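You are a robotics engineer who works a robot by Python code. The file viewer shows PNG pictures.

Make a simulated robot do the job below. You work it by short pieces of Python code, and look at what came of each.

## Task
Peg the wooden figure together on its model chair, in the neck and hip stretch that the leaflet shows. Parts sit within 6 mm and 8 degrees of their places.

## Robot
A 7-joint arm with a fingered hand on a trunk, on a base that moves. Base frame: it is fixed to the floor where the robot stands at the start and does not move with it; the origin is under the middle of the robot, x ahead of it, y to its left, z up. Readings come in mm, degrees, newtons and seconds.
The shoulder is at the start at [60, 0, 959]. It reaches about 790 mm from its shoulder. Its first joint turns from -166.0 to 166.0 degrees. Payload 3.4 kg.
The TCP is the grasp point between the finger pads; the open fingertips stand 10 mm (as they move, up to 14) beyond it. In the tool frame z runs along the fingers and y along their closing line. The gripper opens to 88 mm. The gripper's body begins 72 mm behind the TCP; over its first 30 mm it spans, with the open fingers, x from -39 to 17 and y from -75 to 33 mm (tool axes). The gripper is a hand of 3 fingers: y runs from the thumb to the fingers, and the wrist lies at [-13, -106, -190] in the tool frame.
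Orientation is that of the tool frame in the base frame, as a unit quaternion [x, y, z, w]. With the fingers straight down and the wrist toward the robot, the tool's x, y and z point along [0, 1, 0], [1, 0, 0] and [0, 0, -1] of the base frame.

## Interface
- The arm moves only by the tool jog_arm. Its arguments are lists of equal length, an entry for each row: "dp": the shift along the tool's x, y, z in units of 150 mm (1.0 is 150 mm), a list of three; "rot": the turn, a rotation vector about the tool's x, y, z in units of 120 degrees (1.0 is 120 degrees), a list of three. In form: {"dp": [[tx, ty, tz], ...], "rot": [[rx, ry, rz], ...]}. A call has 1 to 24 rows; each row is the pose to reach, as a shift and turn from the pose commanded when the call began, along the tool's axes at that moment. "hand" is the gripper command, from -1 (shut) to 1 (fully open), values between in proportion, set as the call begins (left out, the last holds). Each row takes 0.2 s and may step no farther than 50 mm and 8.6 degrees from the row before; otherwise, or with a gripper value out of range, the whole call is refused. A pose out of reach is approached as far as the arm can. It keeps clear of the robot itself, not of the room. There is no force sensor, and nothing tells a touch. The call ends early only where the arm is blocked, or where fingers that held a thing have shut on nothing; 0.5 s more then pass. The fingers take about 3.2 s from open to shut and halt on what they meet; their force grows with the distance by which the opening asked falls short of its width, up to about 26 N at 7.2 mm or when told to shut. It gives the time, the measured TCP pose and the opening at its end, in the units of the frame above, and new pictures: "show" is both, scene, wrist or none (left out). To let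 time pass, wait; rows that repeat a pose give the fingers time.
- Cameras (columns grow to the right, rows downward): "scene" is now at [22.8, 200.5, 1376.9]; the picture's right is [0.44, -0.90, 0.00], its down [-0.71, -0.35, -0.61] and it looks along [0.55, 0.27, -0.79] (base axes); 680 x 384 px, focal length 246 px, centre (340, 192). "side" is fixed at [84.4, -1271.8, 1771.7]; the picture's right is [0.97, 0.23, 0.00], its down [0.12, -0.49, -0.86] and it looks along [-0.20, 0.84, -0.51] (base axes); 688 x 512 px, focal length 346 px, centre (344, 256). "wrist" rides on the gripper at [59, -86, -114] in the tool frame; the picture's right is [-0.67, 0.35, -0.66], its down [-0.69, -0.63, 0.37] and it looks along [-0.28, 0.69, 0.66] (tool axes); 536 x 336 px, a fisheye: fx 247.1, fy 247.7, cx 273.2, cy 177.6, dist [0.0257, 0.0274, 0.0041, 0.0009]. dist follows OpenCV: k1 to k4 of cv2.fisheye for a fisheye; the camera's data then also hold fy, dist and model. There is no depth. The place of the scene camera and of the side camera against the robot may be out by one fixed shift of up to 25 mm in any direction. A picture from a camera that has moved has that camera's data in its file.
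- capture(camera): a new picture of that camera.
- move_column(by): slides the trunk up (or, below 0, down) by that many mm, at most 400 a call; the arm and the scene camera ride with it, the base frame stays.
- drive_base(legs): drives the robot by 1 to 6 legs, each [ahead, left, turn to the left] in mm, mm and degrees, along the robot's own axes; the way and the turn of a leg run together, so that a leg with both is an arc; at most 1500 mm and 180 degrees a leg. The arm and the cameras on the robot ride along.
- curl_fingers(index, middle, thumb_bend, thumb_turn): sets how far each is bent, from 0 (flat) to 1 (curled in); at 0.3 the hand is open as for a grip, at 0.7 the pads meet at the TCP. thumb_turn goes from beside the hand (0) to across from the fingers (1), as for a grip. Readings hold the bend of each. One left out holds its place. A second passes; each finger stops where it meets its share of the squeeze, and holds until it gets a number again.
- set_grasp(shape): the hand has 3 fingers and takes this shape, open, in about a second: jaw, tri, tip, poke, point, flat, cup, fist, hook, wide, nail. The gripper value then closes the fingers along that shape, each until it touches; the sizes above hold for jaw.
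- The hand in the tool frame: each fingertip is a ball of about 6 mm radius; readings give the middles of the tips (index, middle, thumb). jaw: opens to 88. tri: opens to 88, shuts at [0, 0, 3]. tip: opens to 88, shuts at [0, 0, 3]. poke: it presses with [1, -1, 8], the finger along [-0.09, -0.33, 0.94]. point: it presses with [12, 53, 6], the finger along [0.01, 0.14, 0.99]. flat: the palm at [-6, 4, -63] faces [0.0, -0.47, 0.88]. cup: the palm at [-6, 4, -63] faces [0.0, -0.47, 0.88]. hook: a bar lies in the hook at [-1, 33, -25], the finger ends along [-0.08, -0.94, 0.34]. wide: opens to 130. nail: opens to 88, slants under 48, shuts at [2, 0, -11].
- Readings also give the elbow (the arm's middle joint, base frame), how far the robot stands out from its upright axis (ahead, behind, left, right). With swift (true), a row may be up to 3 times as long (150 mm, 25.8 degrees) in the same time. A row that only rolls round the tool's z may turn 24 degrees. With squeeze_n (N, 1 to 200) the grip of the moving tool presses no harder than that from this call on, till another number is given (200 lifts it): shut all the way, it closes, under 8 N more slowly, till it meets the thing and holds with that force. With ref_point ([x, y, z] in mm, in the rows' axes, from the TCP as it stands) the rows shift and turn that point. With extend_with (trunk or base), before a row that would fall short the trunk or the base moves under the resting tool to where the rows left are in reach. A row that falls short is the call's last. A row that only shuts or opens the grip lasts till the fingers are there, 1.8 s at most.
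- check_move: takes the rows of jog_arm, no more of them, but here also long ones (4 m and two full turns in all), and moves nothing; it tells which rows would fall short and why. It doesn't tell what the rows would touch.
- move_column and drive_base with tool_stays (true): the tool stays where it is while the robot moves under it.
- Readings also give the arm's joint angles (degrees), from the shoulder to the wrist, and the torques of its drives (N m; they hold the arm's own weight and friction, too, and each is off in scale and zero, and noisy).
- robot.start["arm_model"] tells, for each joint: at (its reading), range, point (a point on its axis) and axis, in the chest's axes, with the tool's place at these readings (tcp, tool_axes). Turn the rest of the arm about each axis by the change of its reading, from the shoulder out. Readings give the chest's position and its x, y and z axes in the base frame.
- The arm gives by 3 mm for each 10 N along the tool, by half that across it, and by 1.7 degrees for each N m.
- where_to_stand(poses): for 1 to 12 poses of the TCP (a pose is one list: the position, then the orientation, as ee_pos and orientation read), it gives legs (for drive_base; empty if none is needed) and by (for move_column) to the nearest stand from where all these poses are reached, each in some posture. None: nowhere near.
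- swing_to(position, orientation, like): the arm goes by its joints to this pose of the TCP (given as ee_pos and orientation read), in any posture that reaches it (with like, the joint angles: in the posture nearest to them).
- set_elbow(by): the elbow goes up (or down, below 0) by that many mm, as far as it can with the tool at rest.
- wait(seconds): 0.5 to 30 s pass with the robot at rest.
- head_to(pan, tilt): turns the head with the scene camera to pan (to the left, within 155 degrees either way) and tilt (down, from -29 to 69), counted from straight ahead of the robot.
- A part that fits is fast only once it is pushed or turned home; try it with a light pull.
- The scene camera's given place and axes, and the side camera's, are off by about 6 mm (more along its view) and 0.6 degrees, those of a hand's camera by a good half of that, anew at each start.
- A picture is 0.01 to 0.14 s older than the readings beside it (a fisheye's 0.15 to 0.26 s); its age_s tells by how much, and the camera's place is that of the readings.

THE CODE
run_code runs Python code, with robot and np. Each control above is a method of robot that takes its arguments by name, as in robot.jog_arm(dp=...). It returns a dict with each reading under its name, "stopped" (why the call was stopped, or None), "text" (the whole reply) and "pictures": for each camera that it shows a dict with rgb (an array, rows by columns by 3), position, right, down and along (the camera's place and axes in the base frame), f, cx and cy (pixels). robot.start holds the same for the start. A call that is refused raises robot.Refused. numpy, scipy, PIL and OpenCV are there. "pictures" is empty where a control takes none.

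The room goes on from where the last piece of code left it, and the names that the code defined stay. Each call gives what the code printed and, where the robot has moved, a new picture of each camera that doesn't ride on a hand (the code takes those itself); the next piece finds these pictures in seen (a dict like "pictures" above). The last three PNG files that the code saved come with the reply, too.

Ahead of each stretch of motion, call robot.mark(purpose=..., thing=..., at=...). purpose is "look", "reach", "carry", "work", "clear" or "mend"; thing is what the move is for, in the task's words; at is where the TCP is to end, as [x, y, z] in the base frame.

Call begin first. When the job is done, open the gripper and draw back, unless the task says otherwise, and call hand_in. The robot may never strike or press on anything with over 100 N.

Request:
begin()

```text
The code runs in /workdir/runs/start0.
t: 0.0
ee_pos: [16.6, 403.8, 1067.0]
orientation: [0.707, 0.707, 0.0, 0.0]
finger_gap: 87.8
shape: jaw
bend: [0.3, 0.3, 0.3, 0.97]
fingertips: [[4.9, 48.5, 1.8], [-9.1, 49.9, 2.7], [0.1, -49.9, -0.1]]
joint angles: [-97.8, 18.2, 18.0, 67.3, -40.9, 108.7, 106.9]
joint torques: [-0.21, -7.06, 0.22, -6.16, -0.61, 0.03, 0.01]
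elbow: [34.3, 108.6, 1196.5]
trunk travel left (down, up): [-432.0, 158.0]
robot x, y, heading: [-0.8, -0.4, -0.2]
stands out: [245.0, 245.0, 481.0, 236.0]
chest position: [-1.4, 1.1, 958.6]
chest axes: [[1.0, 0.0, 0.0011], [0.0, 1.0, -0.0012], [-0.0011, 0.0012, 1.0]]
head pan, tilt: [25.8, 52.3]
at 0 s; pictures: scene, side
```

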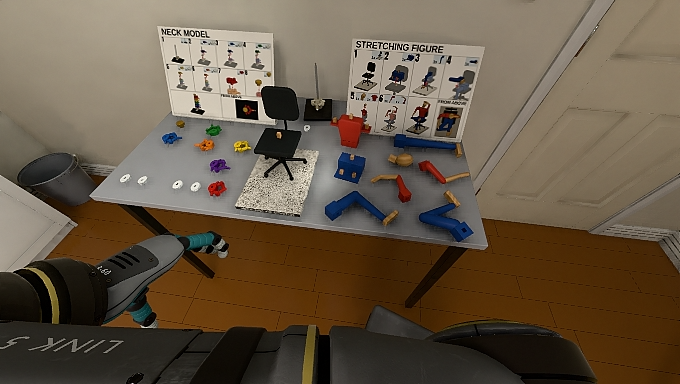

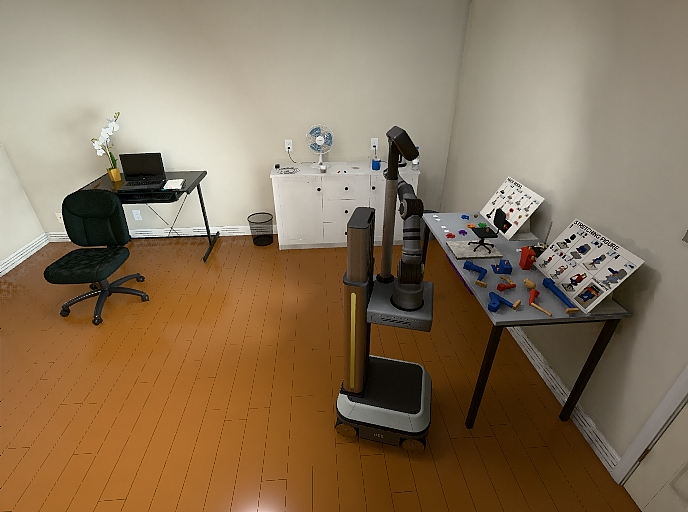

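```python
from PIL import Image
import cv2, json
print({k:v for k,v in robot.start.items() if k not in ('pictures','text')})
def save(img,name,box=None,s=1):
    im=Image.fromarray(np.asarray(img).astype(np.uint8))
    if box: im=im.crop(box)
    if s!=1: im=im.resize((int(im.width*s),int(im.height*s)),Image.LANCZOS)
    im.save(name)
c=robot.capture(camera='scene')
print(c.keys())
p=c['pictures']['scene']
print({k:v for k,v in p.items() if k!='rgb'}, p['rgb'].shape)
save(p['rgb'],'a.png',(335,25,505,150),8)
save(p['rgb'],'b.png',(220,70,500,260),5)
w=robot.capture(camera='wrist')['pictures']['wrist']
save(w['rgb'],'c.png',None,2)
print({k:v for k,v in w.items() if k!='rgb'})
```

```text
{'stopped': None, 't': 0.0, 'ee_pos': [16.6, 403.8, 1067.0], 'orientation': [0.707, 0.707, 0.0, 0.0], 'finger_gap': 87.8, 'shape': 'jaw', 'bend': [0.3, 0.3, 0.3, 0.97], 'fingertips': [[4.9, 48.5, 1.8], [-9.1, 49.9, 2.7], [0.1, -49.9, -0.1]], 'joint angles': [-97.8, 18.2, 18.0, 67.3, -40.9, 108.7, 106.9], 'joint torques': [-0.21, -7.06, 0.22, -6.16, -0.61, 0.03, 0.01], 'elbow': [34.3, 108.6, 1196.5], 'trunk travel left (down, up)': [-432.0, 158.0], 'robot x, y, heading': [-0.8, -0.4, -0.2], 'stands out': [245.0, 245.0, 481.0, 236.0], 'chest position': [-1.4, 1.1, 958.6], 'chest axes': [[1.0, 0.0, 0.0011], [0.0, 1.0, -0.0012], [-0.0011, 0.0012, 1.0]], 'head pan, tilt': [25.8, 52.3], 'arm_model': {'at': [-97.8, 18.25, 18.04, 67.29, -40.91, 108.7, 106.87], 'range': [[-164.0, 164.0], [-84.0, 118.0], [-147.0, 147.0], [2.0, 147.0], [-164.0, 164.0], [-115.0, 115.0], [-172.0, 172.0]], 'point': [[60.9, -1.0, -153.2], [61.1, -1.2, 0.3], [57.8, 23.0, 74.5], [35.5, 108.5, 237.5], [-1.1, 197.1, 280.8], [-88.2, 388.5, 300.5], [-46.2, 388.6, 244.5]], 'axis': [[-0.0011, 0.0012, -1.0], [-0.9907, -0.1357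, 0.0009], [-0.0415, 0.3091, 0.9501], [-0.902, -0.4206, 0.0975], [-0.4125, 0.9062, 0.0935], [-0.7653, -0.289, -0.5752], [0.6004, 0.002, -0.7997]], 'slides': [False, False, False, False, False, False, False], 'tcp': [17.4, 401.7, 110.5], 'tool_axes': [[-0.0002, 1.0, 0.0024], [1.0, 0.0002, -0.0018], [-0.0018, 0.0024, -1.0]]}}
dict_keys(['stopped', 'text', 'taken', 'pictures'])
{'position': array([  22.8,  200.5, 1376.9]), 'right': array([ 0.4359, -0.9   ,  0.0016]), 'down': array([-0.7116, -0.3457, -0.6117]), 'along': array([ 0.551 ,  0.2655, -0.7911]), 'f': 246.0, 'cx': 340.0, 'cy': 192.0, 'age_s': 0.013} (384, 680, 3)
{'position': array([ -72.3,  462.4, 1181.4]), 'right': array([ 0.35  , -0.6692,  0.6555]), 'down': array([-0.629 , -0.6865, -0.3649]), 'along': array([ 0.6942, -0.2845, -0.6611]), 'f': 247.1, 'cx': 273.2, 'cy': 177.6, 'fy': 247.7, 'dist': array([0.0257, 0.0274, 0.0041, 0.0009]), 'model': 'fisheye', 'age_s': 0.23}
at 0 s; pictures: a.png, b.png, c.png
```

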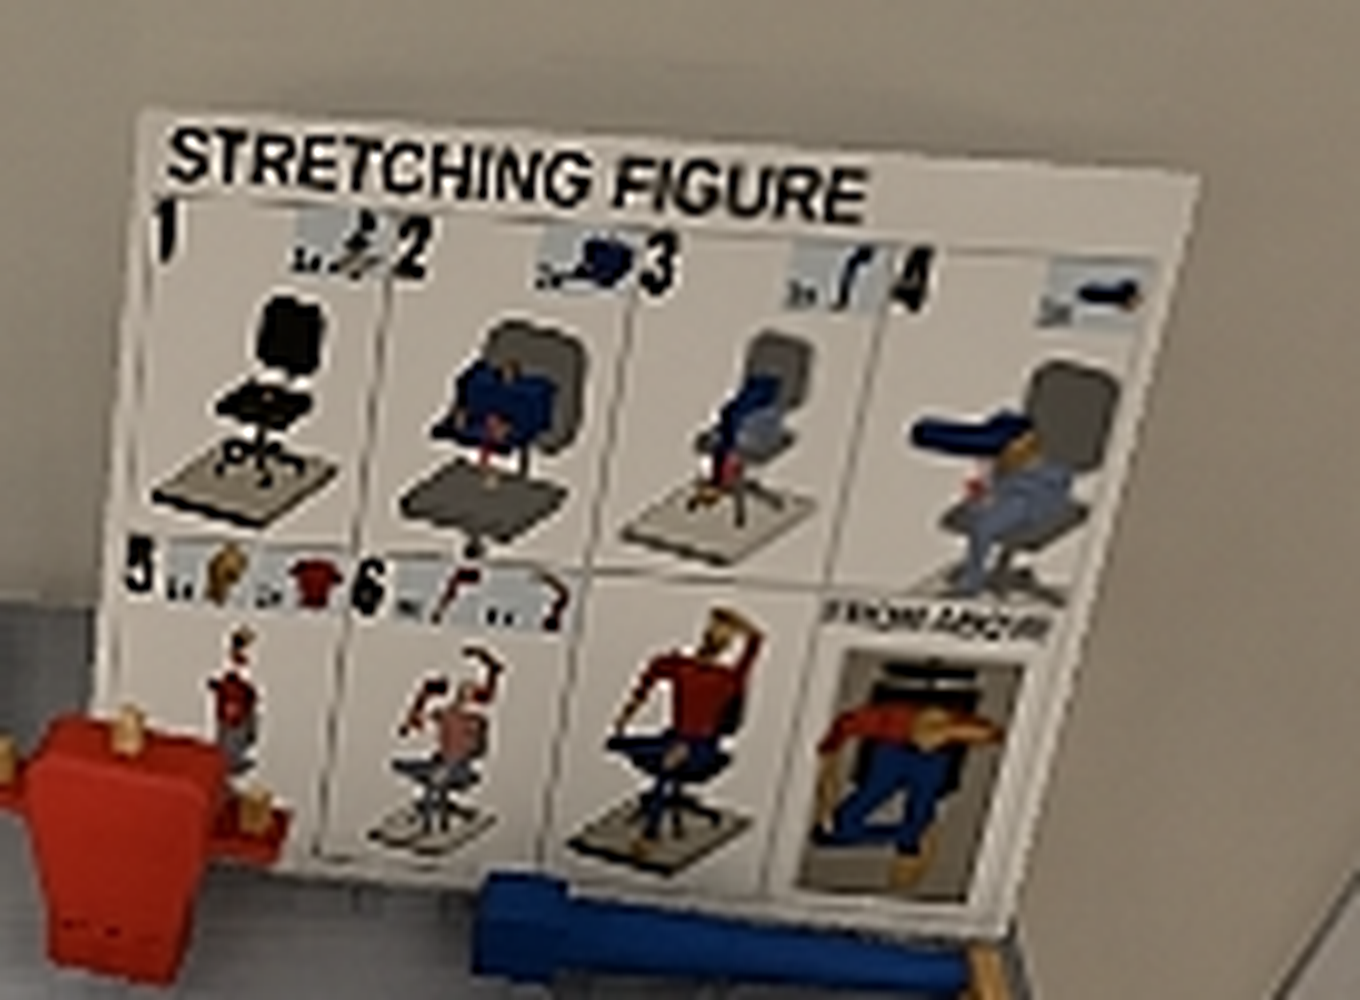

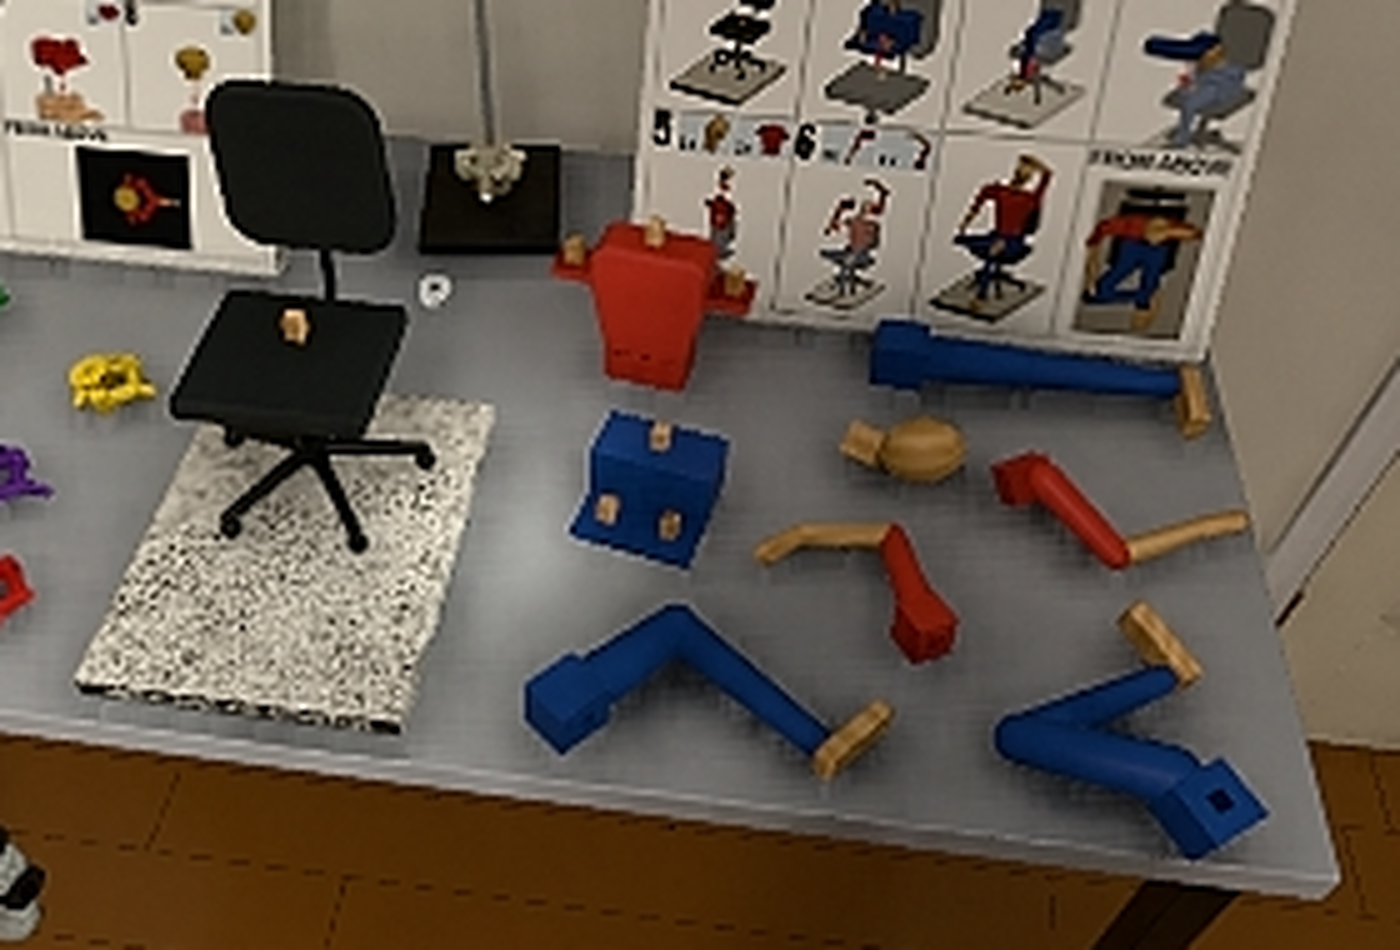

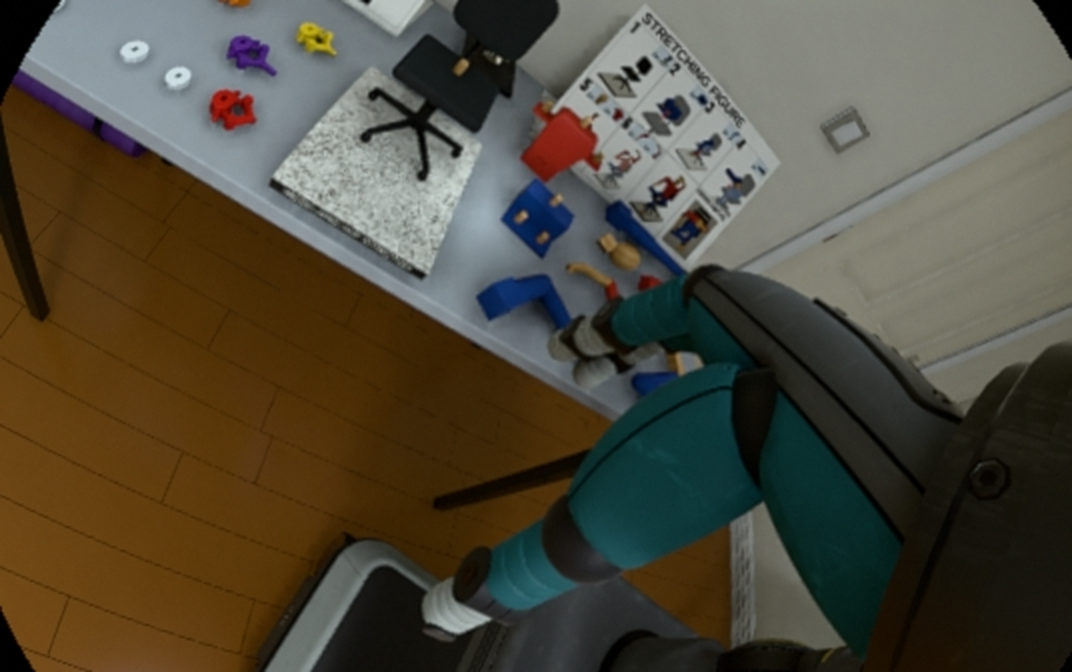

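```python
from scipy.spatial.transform import Rotation as Rot
from scipy.optimize import least_squares
np.set_printoptions(precision=2,suppress=True,linewidth=160)
def camR(p): return np.array([p['right'],p['down'],p['along']]).T
def ray(p,u,v):
    if p.get('model')=='fisheye':
        x=(u-p['cx'])/p['f']; y=(v-p['cy'])/p['fy']
        td=np.hypot(x,y); k=p['dist']; t=td
        for _ in range(20):
            f=t*(1+k[0]*t**2+k[1]*t**4+k[2]*t**6+k[3]*t**8)-td
            t-=f/(1+3*k[0]*t**2+5*k[1]*t**4+7*k[2]*t**6+9*k[3]*t**8)
        d=np.array([x/td*np.sin(t),y/td*np.sin(t),np.cos(t)]) if td>1e-9 else np.array([0,0,1.])
    else:
        d=np.array([(u-p['cx'])/p['f'],(v-p['cy'])/p['f'],1.])
    d=camR(p)@d
    return d/np.linalg.norm(d)
def proj(p,X):
    X=np.atleast_2d(np.asarray(X,float))
    c=(X-np.asarray(p['position']))@camR(p)
    if p.get('model')=='fisheye':
        r=np.hypot(c[:,0],c[:,1])+1e-12; t=np.arctan2(r,c[:,2]); k=p['dist']
        td=t*(1+k[0]*t**2+k[1]*t**4+k[2]*t**6+k[3]*t**8)
        return np.c_[p['cx']+p['f']*td*c[:,0]/r,p['cy']+p['fy']*td*c[:,1]/r]
    return np.c_[p['cx']+p['f']*c[:,0]/c[:,2],p['cy']+p['f']*c[:,1]/c[:,2]]
def onz(p,u,v,z):
    d=ray(p,u,v); o=np.asarray(p['position']); return o+d*(z-o[2])/d[2]
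def tri(obs):
    A=np.zeros((3,3)); b=np.zeros(3)
    for p,u,v in obs:
        d=ray(p,u,v); M=np.eye(3)-np.outer(d,d); A+=M; b+=M@np.asarray(p['position'])
    X=np.linalg.solve(A,b)
    return X,[ (proj(p,X)[0]-[u,v]).round(1).tolist() for p,u,v in obs]
S0=p; W0=w
D0=robot.capture(camera='side')['pictures']['side']
save(D0['rgb'],'a.png',(410,160,660,340),5)
save(W0['rgb'],'b.png',(120,0,400,210),5)
ims=[robot.capture(camera='scene')['pictures']['scene']['rgb'].astype(float) for i in range(4)]
print([np.abs(ims[0]-i).mean() for i in ims])
print(robot.capture(camera='scene')['text'])
```

```text
[np.float64(0.0), np.float64(0.7904820261437908), np.float64(0.7915722017973856), np.float64(0.7912951899509804)]
taken
at 0 s; pictures: a.png, b.png
```

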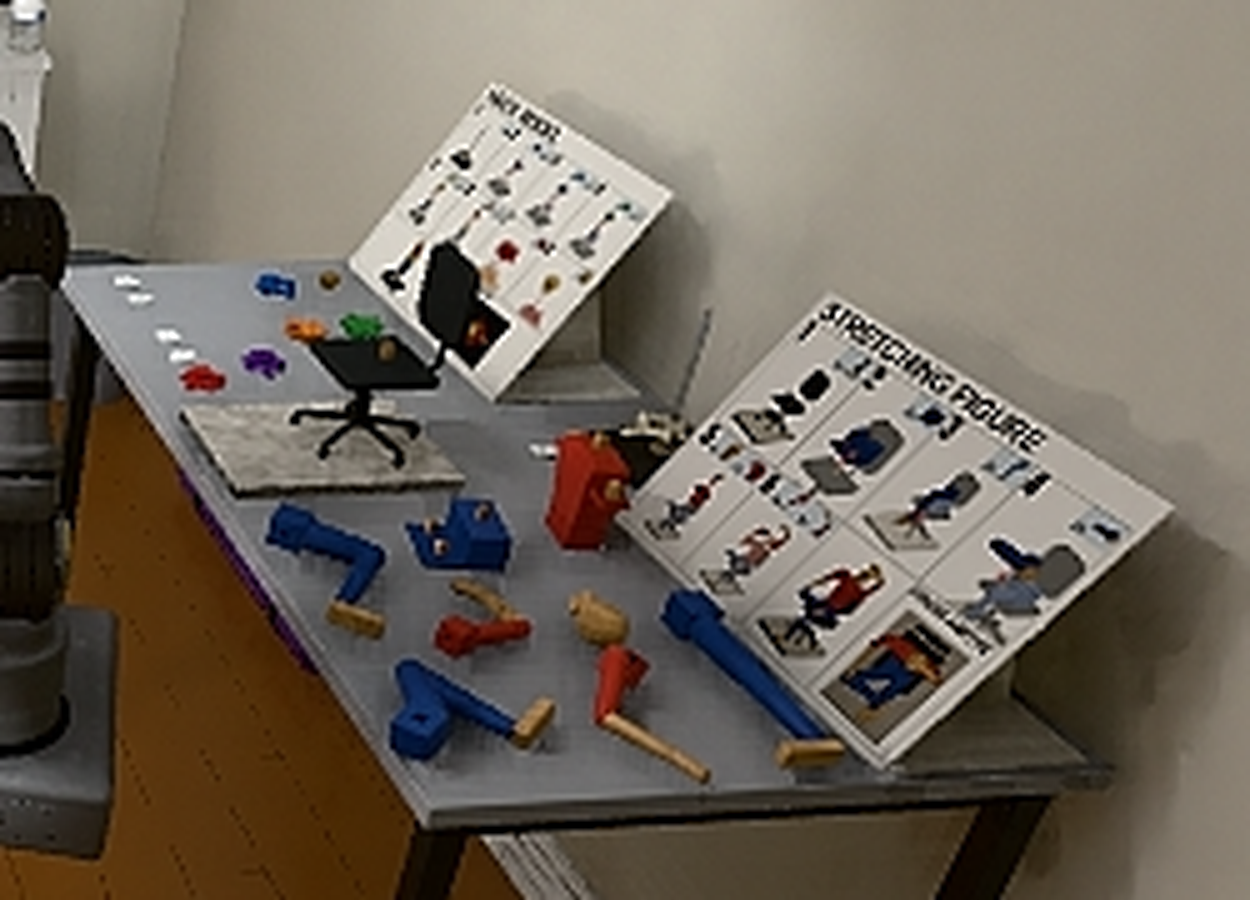

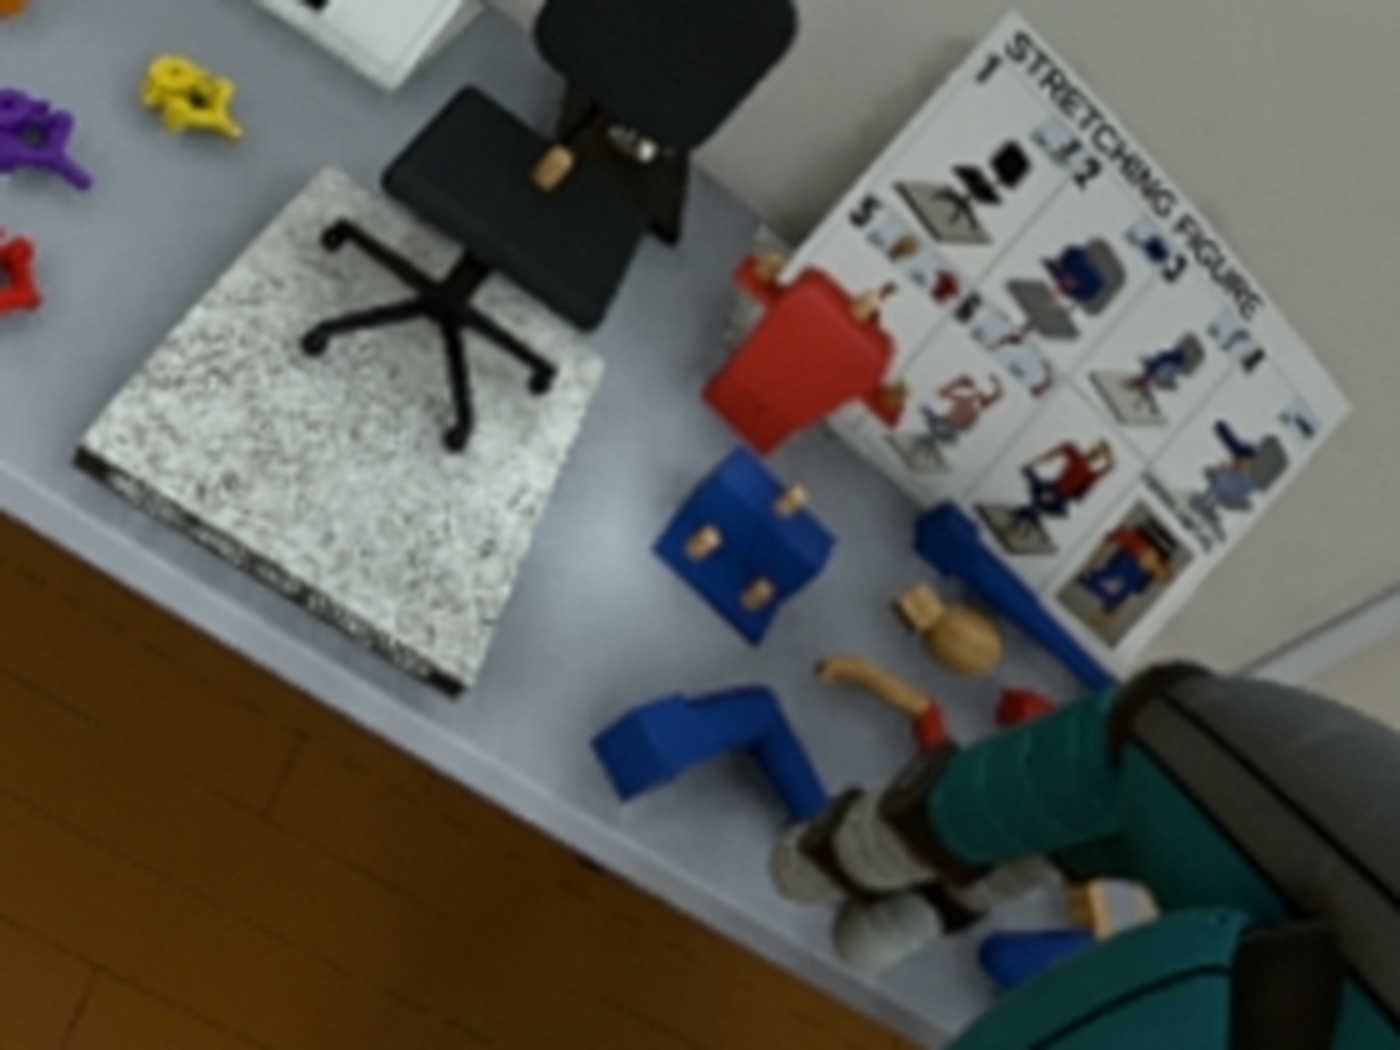

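```python
s=lambda x,y:(S0,220+x/5,70+y/5)
d=lambda x,y:(D0,410+x/5,160+y/5)
ww=lambda x,y:(W0,120+x/5,y/5)
pts={
'plate FL top':[s(79,680),d(181,409),ww(80,441)],
'plate FR top':[s(402,722),d(234,490),ww(467,686)],
'plate BR top':[s(494,405),d(464,482),ww(603,362)],
'seat peg top':[s(294,316),d(388,341),ww(561,155)],
'pelvis peg top':[s(660,427),d(485,506),ww(799,491)],
'pelvis pegL':[s(605,501),d(432,521),ww(710,535)],
'pelvis pegR':[s(670,516),d(441,541),ww(764,586)],
'torso peg':[s(656,221),d(600,435),ww(874,296)],
'table FR':[s(1338,875),d(425,815)],
'pelvis FL':[s(571,533),d(406,528),ww(654,548)],
'pelvis FR':[s(690,565),d(421,562),ww(758,642)],
'head':[s(922,450),d(602,620),ww(965,640)],
'hole leg':[s(1220,800),d(419,718)],
}
for k,o in pts.items():
    print(k,tri(o), tri([o[0],o[-1]])[0])
print(tri([(S0,335+1200/8,25+175/8),d(1175,508),ww(1352,408)]),tri([(S0,335+143/8,25+108/8),d(829,291),ww(1012,10)]),tri([(S0,335+1005/8,25+945/8),d(882,768)]))
```

```text
plate FL top (array([250.38, 648.27, 788.24]), [[-1.4, 1.0], [-0.7, 1.0], [3.2, -4.0]]) [260.42 659.08 765.25]
plate FR top (array([304.71, 462.21, 791.96]), [[-1.0, 1.5], [-0.6, 0.9], [2.7, -3.7]]) [312.55 464.14 776.46]
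plate BR top (array([556.33, 542.73, 791.04]), [[-0.9, 0.5], [-0.2, 0.8], [1.7, -1.5]]) [570.45 546.67 776.9 ]
seat peg top (array([457.82, 612.4 , 917.  ]), [[-1.5, -0.1], [-0.4, 1.4], [2.5, -2.2]]) [471.27 618.52 902.92]
pelvis peg top (array([546.73, 412.64, 834.64]), [[-0.4, 0.2], [-0.7, 1.0], [1.4, -1.9]]) [552.96 412.55 826.21]
pelvis pegL (array([503.59, 429.55, 799.72]), [[-0.2, 0.3], [-0.8, 1.0], [1.5, -2.4]]) [508.32 429.53 791.19]
pelvis pegR (array([507.32, 387.35, 801.24]), [[-0.6, 0.6], [-0.7, 1.0], [1.8, -2.3]]) [515.73 387.05 789.82]
torso peg (array([652.16, 466.73, 903.54]), [[-0.6, 0.0], [-0.4, 1.0], [1.3, -1.2]]) [661.88 467.69 895.45]
table FR (array([449.17, -25.96, 778.57]), [[-0.1, 0.5], [0.3, -0.1]]) [449.17 -25.96 778.57]
pelvis FL (array([484.38, 445.07, 779.57]), [[-0.4, 0.6], [-0.6, 0.8], [1.6, -2.3]]) [490.85 445.63 769.7 ]
pelvis FR (array([488.44, 366.02, 785.58]), [[-1.0, 0.4], [-0.7, 1.1], [2.1, -2.0]]) [499.72 365.39 770.78]
head (array([633.08, 261.64, 805.98]), [[-0.1, -0.5], [-1.3, 1.4], [1.3, -1.9]]) [636.46 259.68 798.19]
hole leg (array([440.9 ,  49.01, 821.75]), [[0.2, -1.1], [-0.6, 0.3]]) [440.9   49.01 821.75]
(array([ 976.75,  153.39, 1046.93]), [[0.4, -1.3], [-0.9, 1.3], [0.3, -0.6]]) (array([ 849.69,  557.27, 1046.07]), [[-1.1, -0.8], [-0.1, 1.1], [1.0, -0.2]]) (array([831.26, 107.14, 789.4 ]), [[0.4, -2.1], [-1.5, 1.1]])
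at 0 s; pictures: none, as the robot has not moved
```

```python
AM=robot.start['arm_model']
q0=np.array(AM['at']); RNG=np.array(AM['range']); PT=np.array(AM['point']); AX=np.array(AM['axis']); AX/=np.linalg.norm(AX,axis=1)[:,None]
def T_(R=np.eye(3),p=(0,0,0)):
    T=np.eye(4); T[:3,:3]=R; T[:3,3]=p; return T
def orth(M):
    U,_,V=np.linalg.svd(M); return U@V
def rod(a,t):
    K=np.array([[0,-a[2],a[1]],[a[2],0,-a[0]],[-a[1],a[0],0]]); return np.eye(3)+np.sin(t)*K+(1-np.cos(t))*K@K
def Rz(d): return rod([0,0,1],np.radians(d))
def Ry(d): return rod([0,1,0],np.radians(d))
def Rx(d): return rod([1,0,0],np.radians(d))
def unit(v): v=np.asarray(v,float); return v/np.linalg.norm(v)
inv=np.linalg.inv
def ap(T,X): return np.asarray(X,float)@T[:3,:3].T+T[:3,3]
TT0=T_(orth(np.array(AM['tool_axes']).T),AM['tcp'])
def fk(q,full=False):
    T=np.eye(4); P=[]
    for i in range(7):
        P.append(ap(T,PT[i]))
        R=rod(AX[i],np.radians(q[i]-q0[i])); T=T@T_(R,PT[i]-R@PT[i])
    return (T@TT0,np.array(P)) if full else T@TT0
def chestT(r): return T_(orth(np.array(r['chest axes']).T),r['chest position'])
def poseT(r): return T_(Rot.from_quat(r['orientation']).as_matrix(),r['ee_pos'])
def perr(A,B): return np.r_[A[:3,3]-B[:3,3],np.degrees(Rot.from_matrix(A[:3,:3]@B[:3,:3].T).as_rotvec())]
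def ik(Tw,C,qs,w=0.003):
    Tg=inv(C)@Tw; qs=np.clip(qs,RNG[:,0]+.1,RNG[:,1]-.1)
    f=lambda q:np.r_[perr(fk(q),Tg)*[1,1,1,3,3,3],w*(q-qs)]
    r=least_squares(f,qs,bounds=(RNG[:,0],RNG[:,1]),max_nfev=60)
    return r.x,np.linalg.norm(r.fun[:6])
print(chestT(robot.start)@fk(q0)); print(fk(np.zeros(7),True))
for z in (775,):
    for n,(u,v) in dict(FL=(91,195),FR=(487.6,245),BL=(172,108)).items(): print(n,onz(S0,u,v,z))
# top view
def topview(p,z,x0,x1,y0,y1,sc=2,ang=0):
    xs=np.arange(x1,x0,-1/sc); ys=np.arange(y1,y0,-1/sc)
    Y,X=np.meshgrid(ys,xs); P=np.c_[X.ravel(),Y.ravel(),np.full(X.size,z)]@Rz(ang).T
    uv=proj(p,P).reshape(*X.shape,2).astype(np.float32)-.5
    return cv2.remap(p['rgb'],uv[...,0],uv[...,1],cv2.INTER_CUBIC)
save(topview(S0,790,380,900,-200,600,1.6,17),'a.png')
```

```text
[[  -0.      1.     -0.     15.88]
 [   1.      0.      0.    402.93]
 [   0.     -0.     -1.   1068.64]
 [   0.      0.      0.      1.  ]]
(array([[ -0.  ,  -0.8 ,   0.6 ,  91.56],
       [  1.  ,  -0.  ,  -0.  ,  10.73],
       [  0.  ,   0.6 ,   0.8 , 786.63],
       [  0.  ,   0.  ,   0.  ,   1.  ]]), array([[  60.9 ,   -1.  , -153.2 ],
       [  61.05,   -1.21,    0.3 ],
       [  61.2 ,   -1.25,   78.42],
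       [  95.62,   -1.42,  260.6 ],
       [  61.4 ,   -1.58,  360.07],
       [  61.69,   -1.81,  571.28],
       [  61.79,   -1.86,  641.28]]))
FL [  98.85 1082.28  775.  ]
FR [453.19 -27.34 775.  ]
BL [ 534.91 1230.47  775.  ]
at 0 s; pictures: a.png
```

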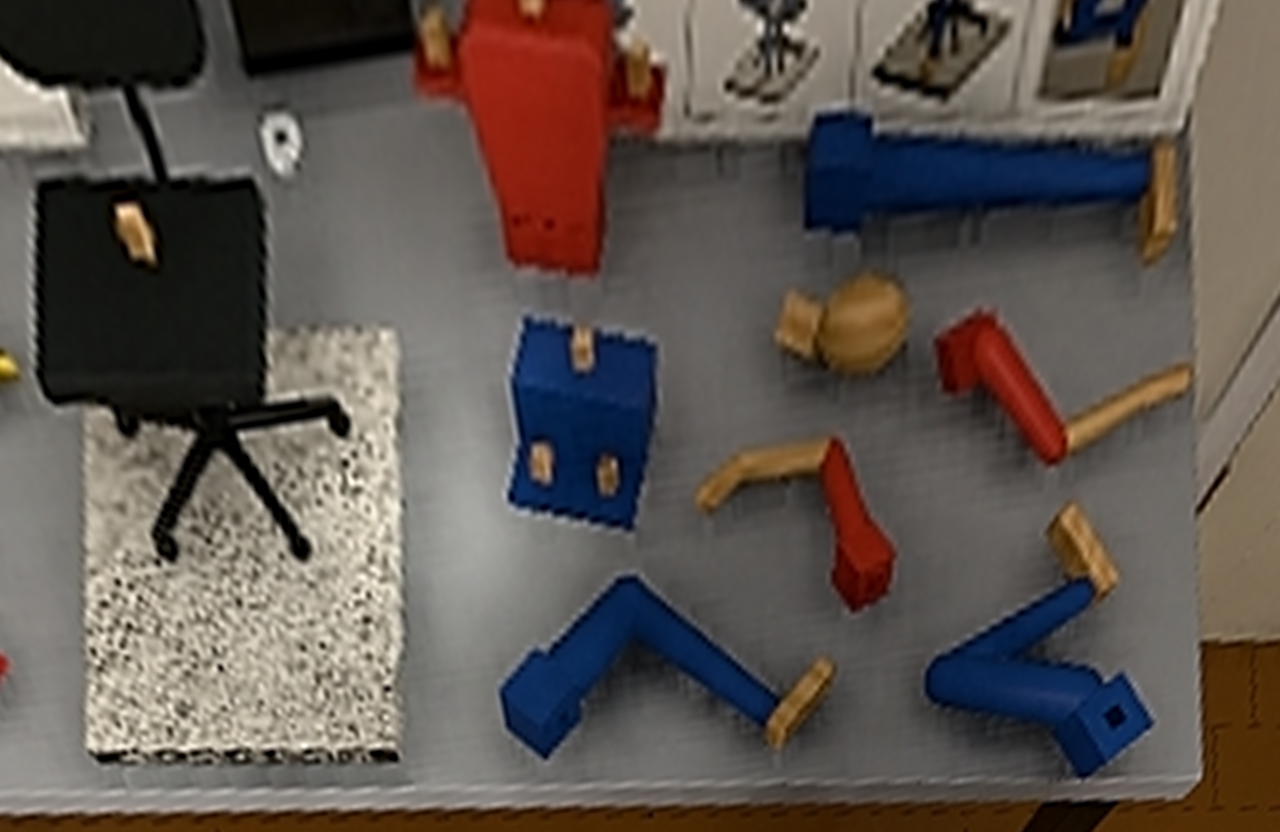

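```python
ANG=17.7
TW=T_(Rz(ANG))   # table-aligned frame -> base frame
WT=inv(TW)
tgt=ap(TW,[70,220,0]); th=np.radians(ANG+0.2)
al=Rz(-ANG/2)@tgt/np.sinc(th/2/np.pi)
robot.mark(purpose='reach',thing='pelvis of the figure',at=(tgt+Rz(ANG)@np.array([16.6,403.8,1067])).round().tolist())
r=robot.drive_base(legs=[[float(al[0]),float(al[1]),ANG+0.2]])
print(r['text'])
S1=r['pictures']['scene']
r=robot.head_to(pan=-18,tilt=46)
print(r['text'])
S2=r['pictures']['scene']
W1=robot.capture(camera='wrist')['pictures']['wrist']
save(S2['rgb'],'a.png',(170,40,510,290),4)
save(W1['rgb'],'b.png',None,2)
```

```text
t: 2.8
ee_pos: [-115.5, 612.4, 1068.6]
orientation: [0.584, 0.812, 0.001, 0.001]
finger_gap: 87.6
shape: jaw
bend: [0.3, 0.3, 0.3, 0.97]
fingertips: [[4.9, 48.5, 1.8], [-9.1, 49.9, 2.7], [0.1, -49.9, -0.1]]
joint angles: [-89.5, 19.1, 29.8, 67.6, -44.4, 110.4, 108.9]
joint torques: [-0.69, -6.52, 0.27, -6.16, -0.7, 0.05, -0.03]
elbow: [5.9, 351.0, 1194.6]
trunk travel left (down, up): [-432.0, 158.0]
robot x, y, heading: [-1.1, 227.0, 18.4]
stands out: [265.0, 269.0, 479.0, 267.0]
chest position: [-2.5, 227.2, 957.5]
chest axes: [[0.9483, 0.3173, 0.0011], [-0.3173, 0.9483, -0.0005], [-0.0012, 0.0001, 1.0]]
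head pan, tilt: [25.8, 52.3]
t: 4.3
ee_pos: [-114.3, 614.8, 1067.0]
orientation: [0.584, 0.812, 0.0, 0.001]
finger_gap: 87.6
shape: jaw
bend: [0.3, 0.3, 0.3, 0.97]
fingertips: [[4.9, 48.5, 1.8], [-9.1, 49.9, 2.7], [0.1, -49.9, -0.1]]
joint angles: [-89.5, 19.4, 29.8, 67.3, -44.5, 110.4, 108.8]
joint torques: [-0.31, -7.36, 0.43, -5.88, -0.61, 0.02, -0.01]
elbow: [3.3, 349.3, 1193.9]
trunk travel left (down, up): [-432.0, 158.0]
robot x, y, heading: [-1.0, 226.7, 18.4]
stands out: [265.0, 269.0, 481.0, 267.0]
chest position: [-2.6, 227.6, 957.5]
chest axes: [[0.9485, 0.3169, 0.0011], [-0.3169, 0.9485, -0.0012], [-0.0014, 0.0008, 1.0]]
head pan, tilt: [-17.9, 46.0]
at 4 s; pictures: scene, side, a.png, b.png
```

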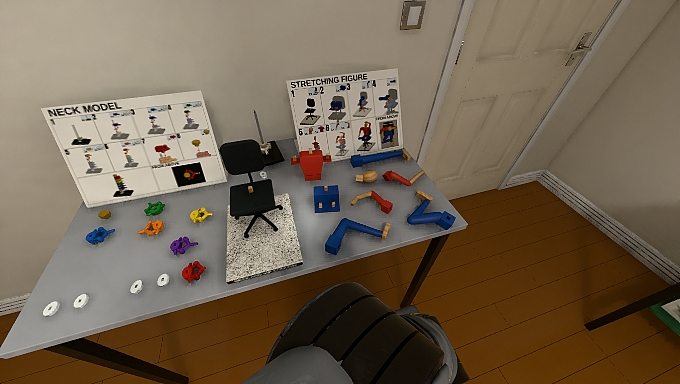

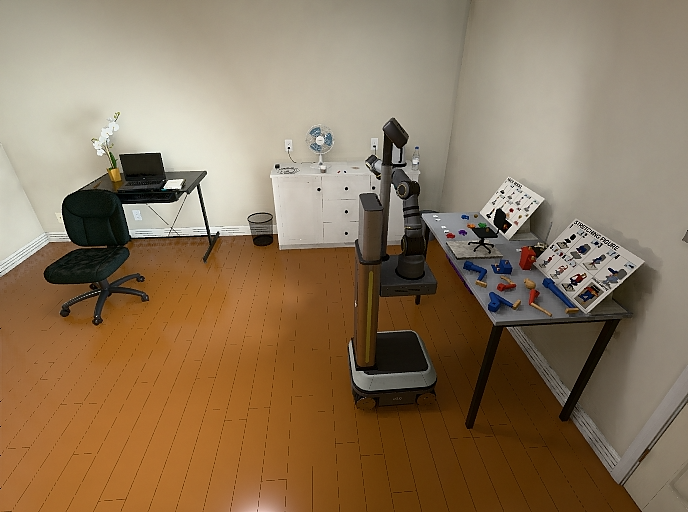

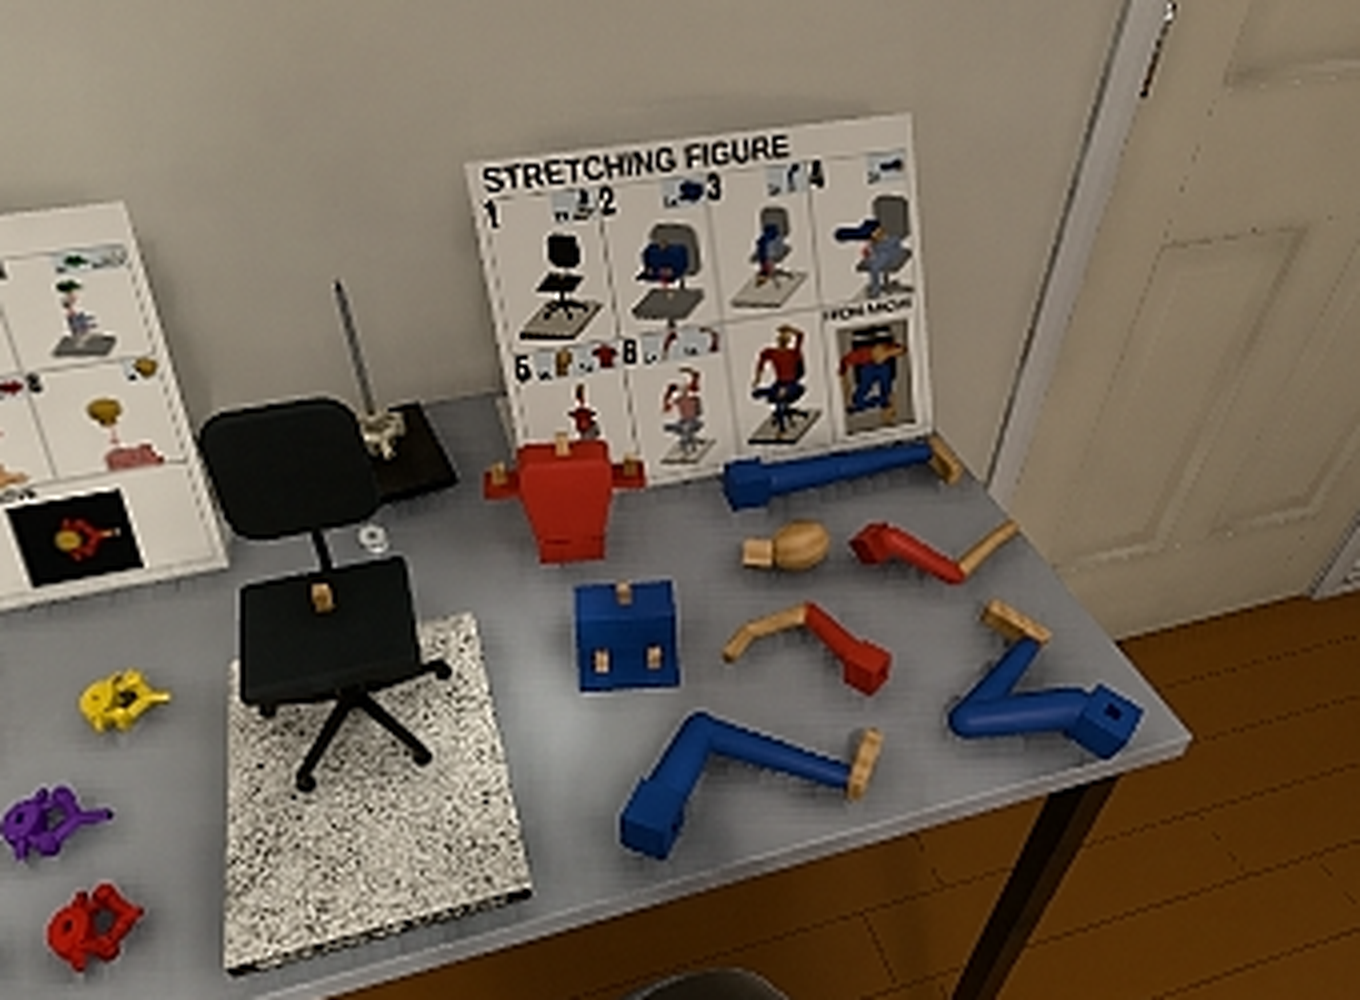

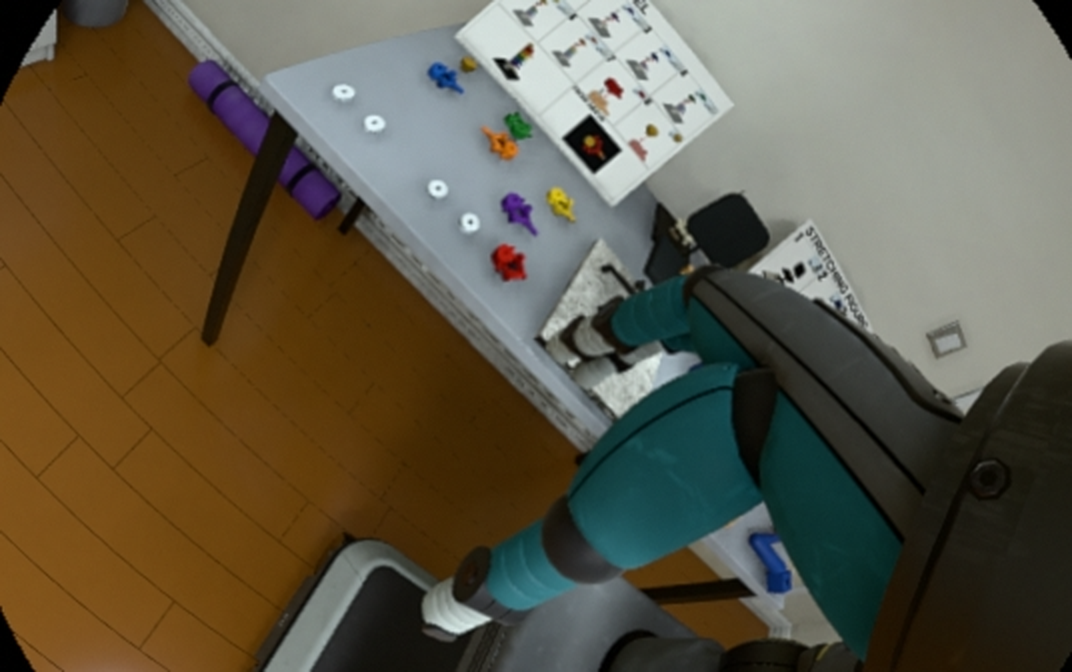

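```python
from scipy.spatial.transform import Slerp
from scipy.interpolate import PchipInterpolator
import pickle
def toW(p):
    q=dict(p); q['position']=ap(WT,p['position'])
    for k in ('right','down','along'): q[k]=WT[:3,:3]@np.asarray(p[k])
    return q
R_DOWN=np.array([[0,1,0],[1,0,0],[0,0,-1.]])
LAST=r
CMD=T_(Rz(18.5-ANG)@R_DOWN,ap(WT,[-114.9,613.6,1067.8]))
print(CMD, perr(WT@poseT(r),CMD))
def angd(A,B): return np.degrees(np.linalg.norm(Rot.from_matrix(A[:3,:3].T@B[:3,:3]).as_rotvec()))
def path(Ts,start=None,step=45,astep=8,blend=0.35,ease=True):
    Ts=[CMD if start is None else start]+list(Ts)
    L=[max(np.linalg.norm(b[:3,3]-a[:3,3])/step,angd(a,b)/astep,1e-3) for a,b in zip(Ts,Ts[1:])]
    S=np.r_[0,np.cumsum(L)]
    sl=Slerp(S,Rot.from_matrix([t[:3,:3] for t in Ts])); P=np.array([t[:3,3] for t in Ts])
    lin=lambda s:np.array([np.interp(s,S,P[:,k]) for k in range(3)])
    def at(s):
        p=lin(s)
        for i in range(1,len(S)-1):
            b=blend*min(L[i-1],L[i])
            if abs(s-S[i])<b:
                u=(s-S[i]+b)/(2*b); p=(1-u)**2*lin(S[i]-b)+2*u*(1-u)*P[i]+u*u*lin(S[i]+b)
        return T_(sl(np.clip(s,0,S[-1])).as_matrix(),p)
    n=int(np.ceil(S[-1]+(0.9 if ease and S[-1]>1 else 0)-1e-6)); n=max(n,1)
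    wts=np.ones(n)
    if ease and S[-1]>1 and n>2: wts[0]=0.6; wts[-1]=0.5
    ss=np.cumsum(wts)/wts.sum()*S[-1]
    return [at(s) for s in ss]
def rows(Ps,ref):
    D=[inv(ref)@T for T in Ps]
    return dict(dp=[(d[:3,3]/150).tolist() for d in D],rot=[(np.degrees(Rot.from_matrix(d[:3,:3]).as_rotvec())/120).tolist() for d in D])
LOG=[]
def report(r):
    global LAST
    LAST=r; M=WT@poseT(r)
    print('t',r['t'],'stopped',r['stopped'],'pos',M[:3,3],'err',perr(M,CMD),'gap',r['finger_gap'],'\n q',r['joint angles'],'tq',r['joint torques'],'\n tips',r['fingertips'],'elbow',ap(WT,r['elbow']))
    LOG.append((CMD.copy(),{k:v for k,v in r.items() if k!='pictures'}))
def run(Ps,**kw):
    global CMD
    while Ps:
        ch,Ps=Ps[:24],Ps[24:]
        r=robot.jog_arm(**rows(ch,CMD),**kw)
        CMD=ch[-1].copy(); report(r)
        if r['stopped']:
            print(r['text']); CMD=WT@poseT(r); return r
    return r
def go(Ts,step=45,astep=8,blend=0.35,**kw): return run(path(Ts,step=step,astep=astep,blend=blend),**kw)
def chk(Ts,**kw):
    Ps=path(Ts,**kw); n=len(Ps)
    if n>24: Ps=[Ps[int(round(i))] for i in np.linspace(0,n-1,24)]
    print(n,'rows:',robot.check_move(**rows(Ps,CMD))['text'])
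def mark(p,thing,T): robot.mark(purpose=p,thing=thing,at=ap(TW,T[:3,3]).round(1).tolist())
V={}
def snap(name,cam='wrist',n=4):
    ps=[robot.capture(camera=cam)['pictures'][cam] for i in range(n)]
    p=toW(ps[-1]); p['rgb']=np.mean([q['rgb'] for q in ps[1:]],0).round().astype(np.uint8)
    p['cmd']=CMD.copy(); p['meas']=WT@poseT(LAST); p['tips']=np.array(LAST['fingertips']); p['cam']=cam; p['q']=LAST['joint angles']
    V[name]=p; return p
V['S0']=toW(S0);V['S1']=toW(S1);V['S2']=toW(S2);V['D0']=toW(D0);V['W0']=toW(W0);V['W1']=toW(W1)
def down(x,y,z,yaw=0,pitch=0): return T_(Rz(yaw)@Ry(-pitch)@R_DOWN,(x,y,z))
A1=down(470,400,1020,0,5); A2=down(560,150,1000,-10,10); A3=down(680,-20,990,-20,10)
chk([down(300,580,1060,0,3),A1]); chk([down(300,580,1060,0,3),A1,A2,A3])
```

```text
[[  -0.01    1.      0.     77.09]
 [   1.      0.01    0.    619.49]
 [   0.      0.     -1.   1067.8 ]
 [   0.      0.      0.      1.  ]] [ 0.94  0.96 -0.8  -0.09 -0.07  0.05]
12 rows: every row is in reach
fingertips at the last pose, as now bent (base frame): [[373.0, 544.0, 1023.0], [378.0, 531.0, 1022.0], [280.0, 509.0, 1016.0]]
23 rows: every row is in reach
fingertips at the last pose, as now bent (base frame): [[704.0, 191.0, 997.0], [705.0, 177.0, 997.0], [606.0, 190.0, 981.0]]
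at 4 s; pictures: scene, side
```

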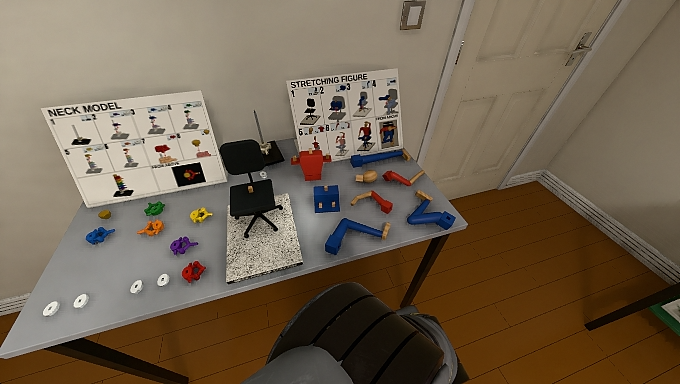

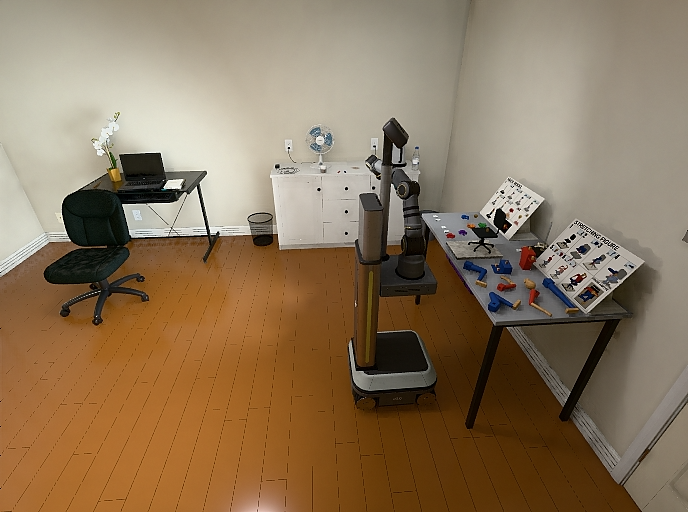

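```python
A1=down(490,350,965,0,5)
mark('look','model chair and leaflet',A1)
go([down(330,540,1040,0,3),A1])
p=snap('A1'); save(p['rgb'],'a.png',None,2.5)
print(p['position'])
```

```text
t 7.5 stopped None pos [491.08 349.75 965.8 ] err [ 1.08 -0.25  0.8  -0.05 -0.    0.14] gap 87.6 
 q [-47.3, -15.9, -19.0, 124.9, -40.0, 38.1, 52.9] tq [0.0, -3.24, 0.77, -6.42, -0.41, -0.28, 0.06] 
 tips [[4.9, 48.5, 1.8], [-9.1, 49.9, 2.7], [0.1, -49.9, -0.1]] elbow [ 108.84  178.56 1219.1 ]
[ 394.56  409.11 1070.4 ]
at 8 s; pictures: scene, side, a.png
```

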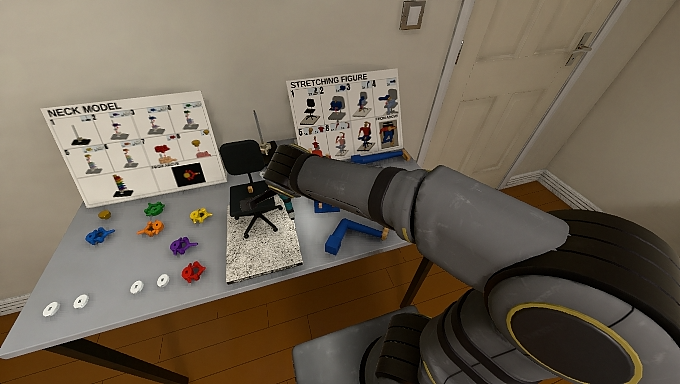

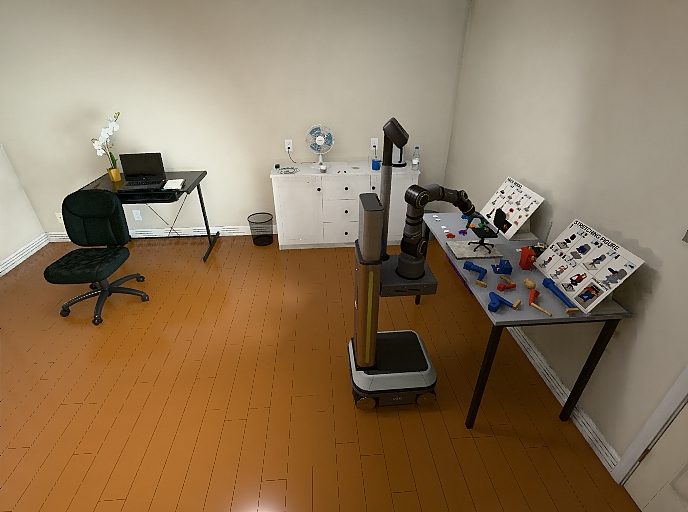

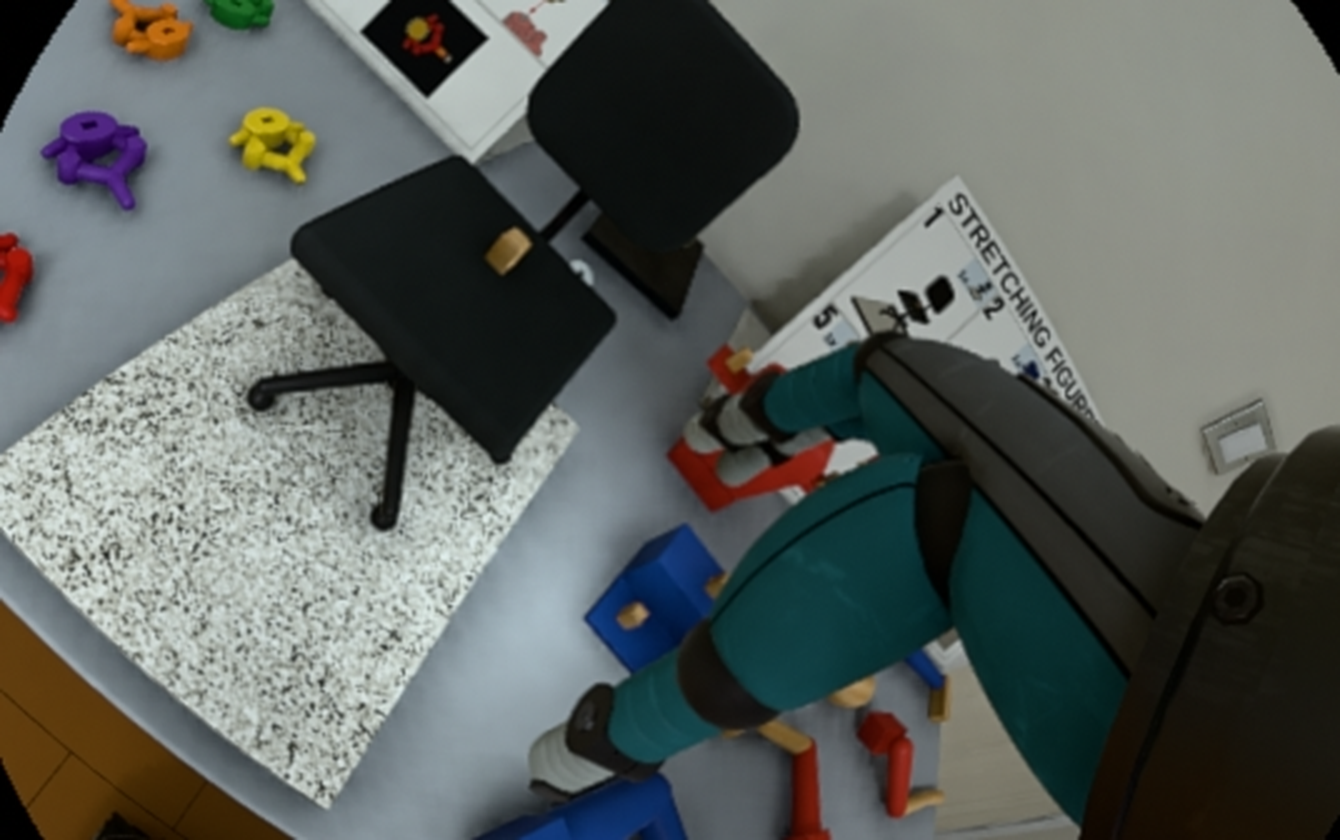

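```python
A2=down(545,150,925,-5,5); A2b=down(540,-60,905,-12,0); A3=down(757,-50,965,-12,22)
mark('look','figure parts and leaflet',A3)
go([A2]); p=snap('A2'); save(p['rgb'],'a.png',None,2.5)
go([A2b]); p=snap('A2b'); save(p['rgb'],'b.png',None,2.5)
go([A3]); p=snap('A3'); save(p['rgb'],'c.png',None,2.5); snap('SA3','scene');
```

```text
t 9.3 stopped None pos [544.59 150.03 926.8 ] err [-0.41  0.03  1.8  -0.23 -0.01 -0.03] gap 87.6 
 q [-58.6, -13.3, -67.0, 122.4, -21.5, 21.8, 10.1] tq [-0.45, -0.06, 0.87, -6.09, -0.11, -0.42, 0.04] 
 tips [[4.9, 48.5, 1.8], [-9.1, 49.9, 2.7], [0.1, -49.9, -0.1]] elbow [ 132.45  159.79 1215.1 ]
t 11.7 stopped None pos [544.71 -58.48 903.  ] err [ 4.71  1.52 -2.    0.02 -0.26  0.14] gap 87.6 
 q [-87.2, -34.2, -113.1, 97.3, -27.1, 34.1, -9.4] tq [-0.79, 6.75, 2.67, -6.04, 0.04, -0.3, 0.07] 
 tips [[4.9, 48.5, 1.8], [-9.1, 49.9, 2.7], [0.1, -49.9, -0.1]] elbow [ 153.61   58.36 1164.5 ]
t 13.4 stopped None pos [760.47 -49.45 969.3 ] err [3.47 0.55 4.3  0.03 0.37 0.15] gap 87.6 
 q [-128.5, -55.6, -126.6, 50.9, -41.0, 29.8, -0.6] tq [-0.36, 10.96, 2.55, -5.13, -0.07, -0.49, 0.06] 
 tips [[4.9, 48.5, 1.8], [-9.1, 49.9, 2.7], [0.1, -49.9, -0.1]] elbow [ 294.26   59.97 1089.2 ]
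at 13 s; pictures: scene, side, a.png, b.png, c.png
```

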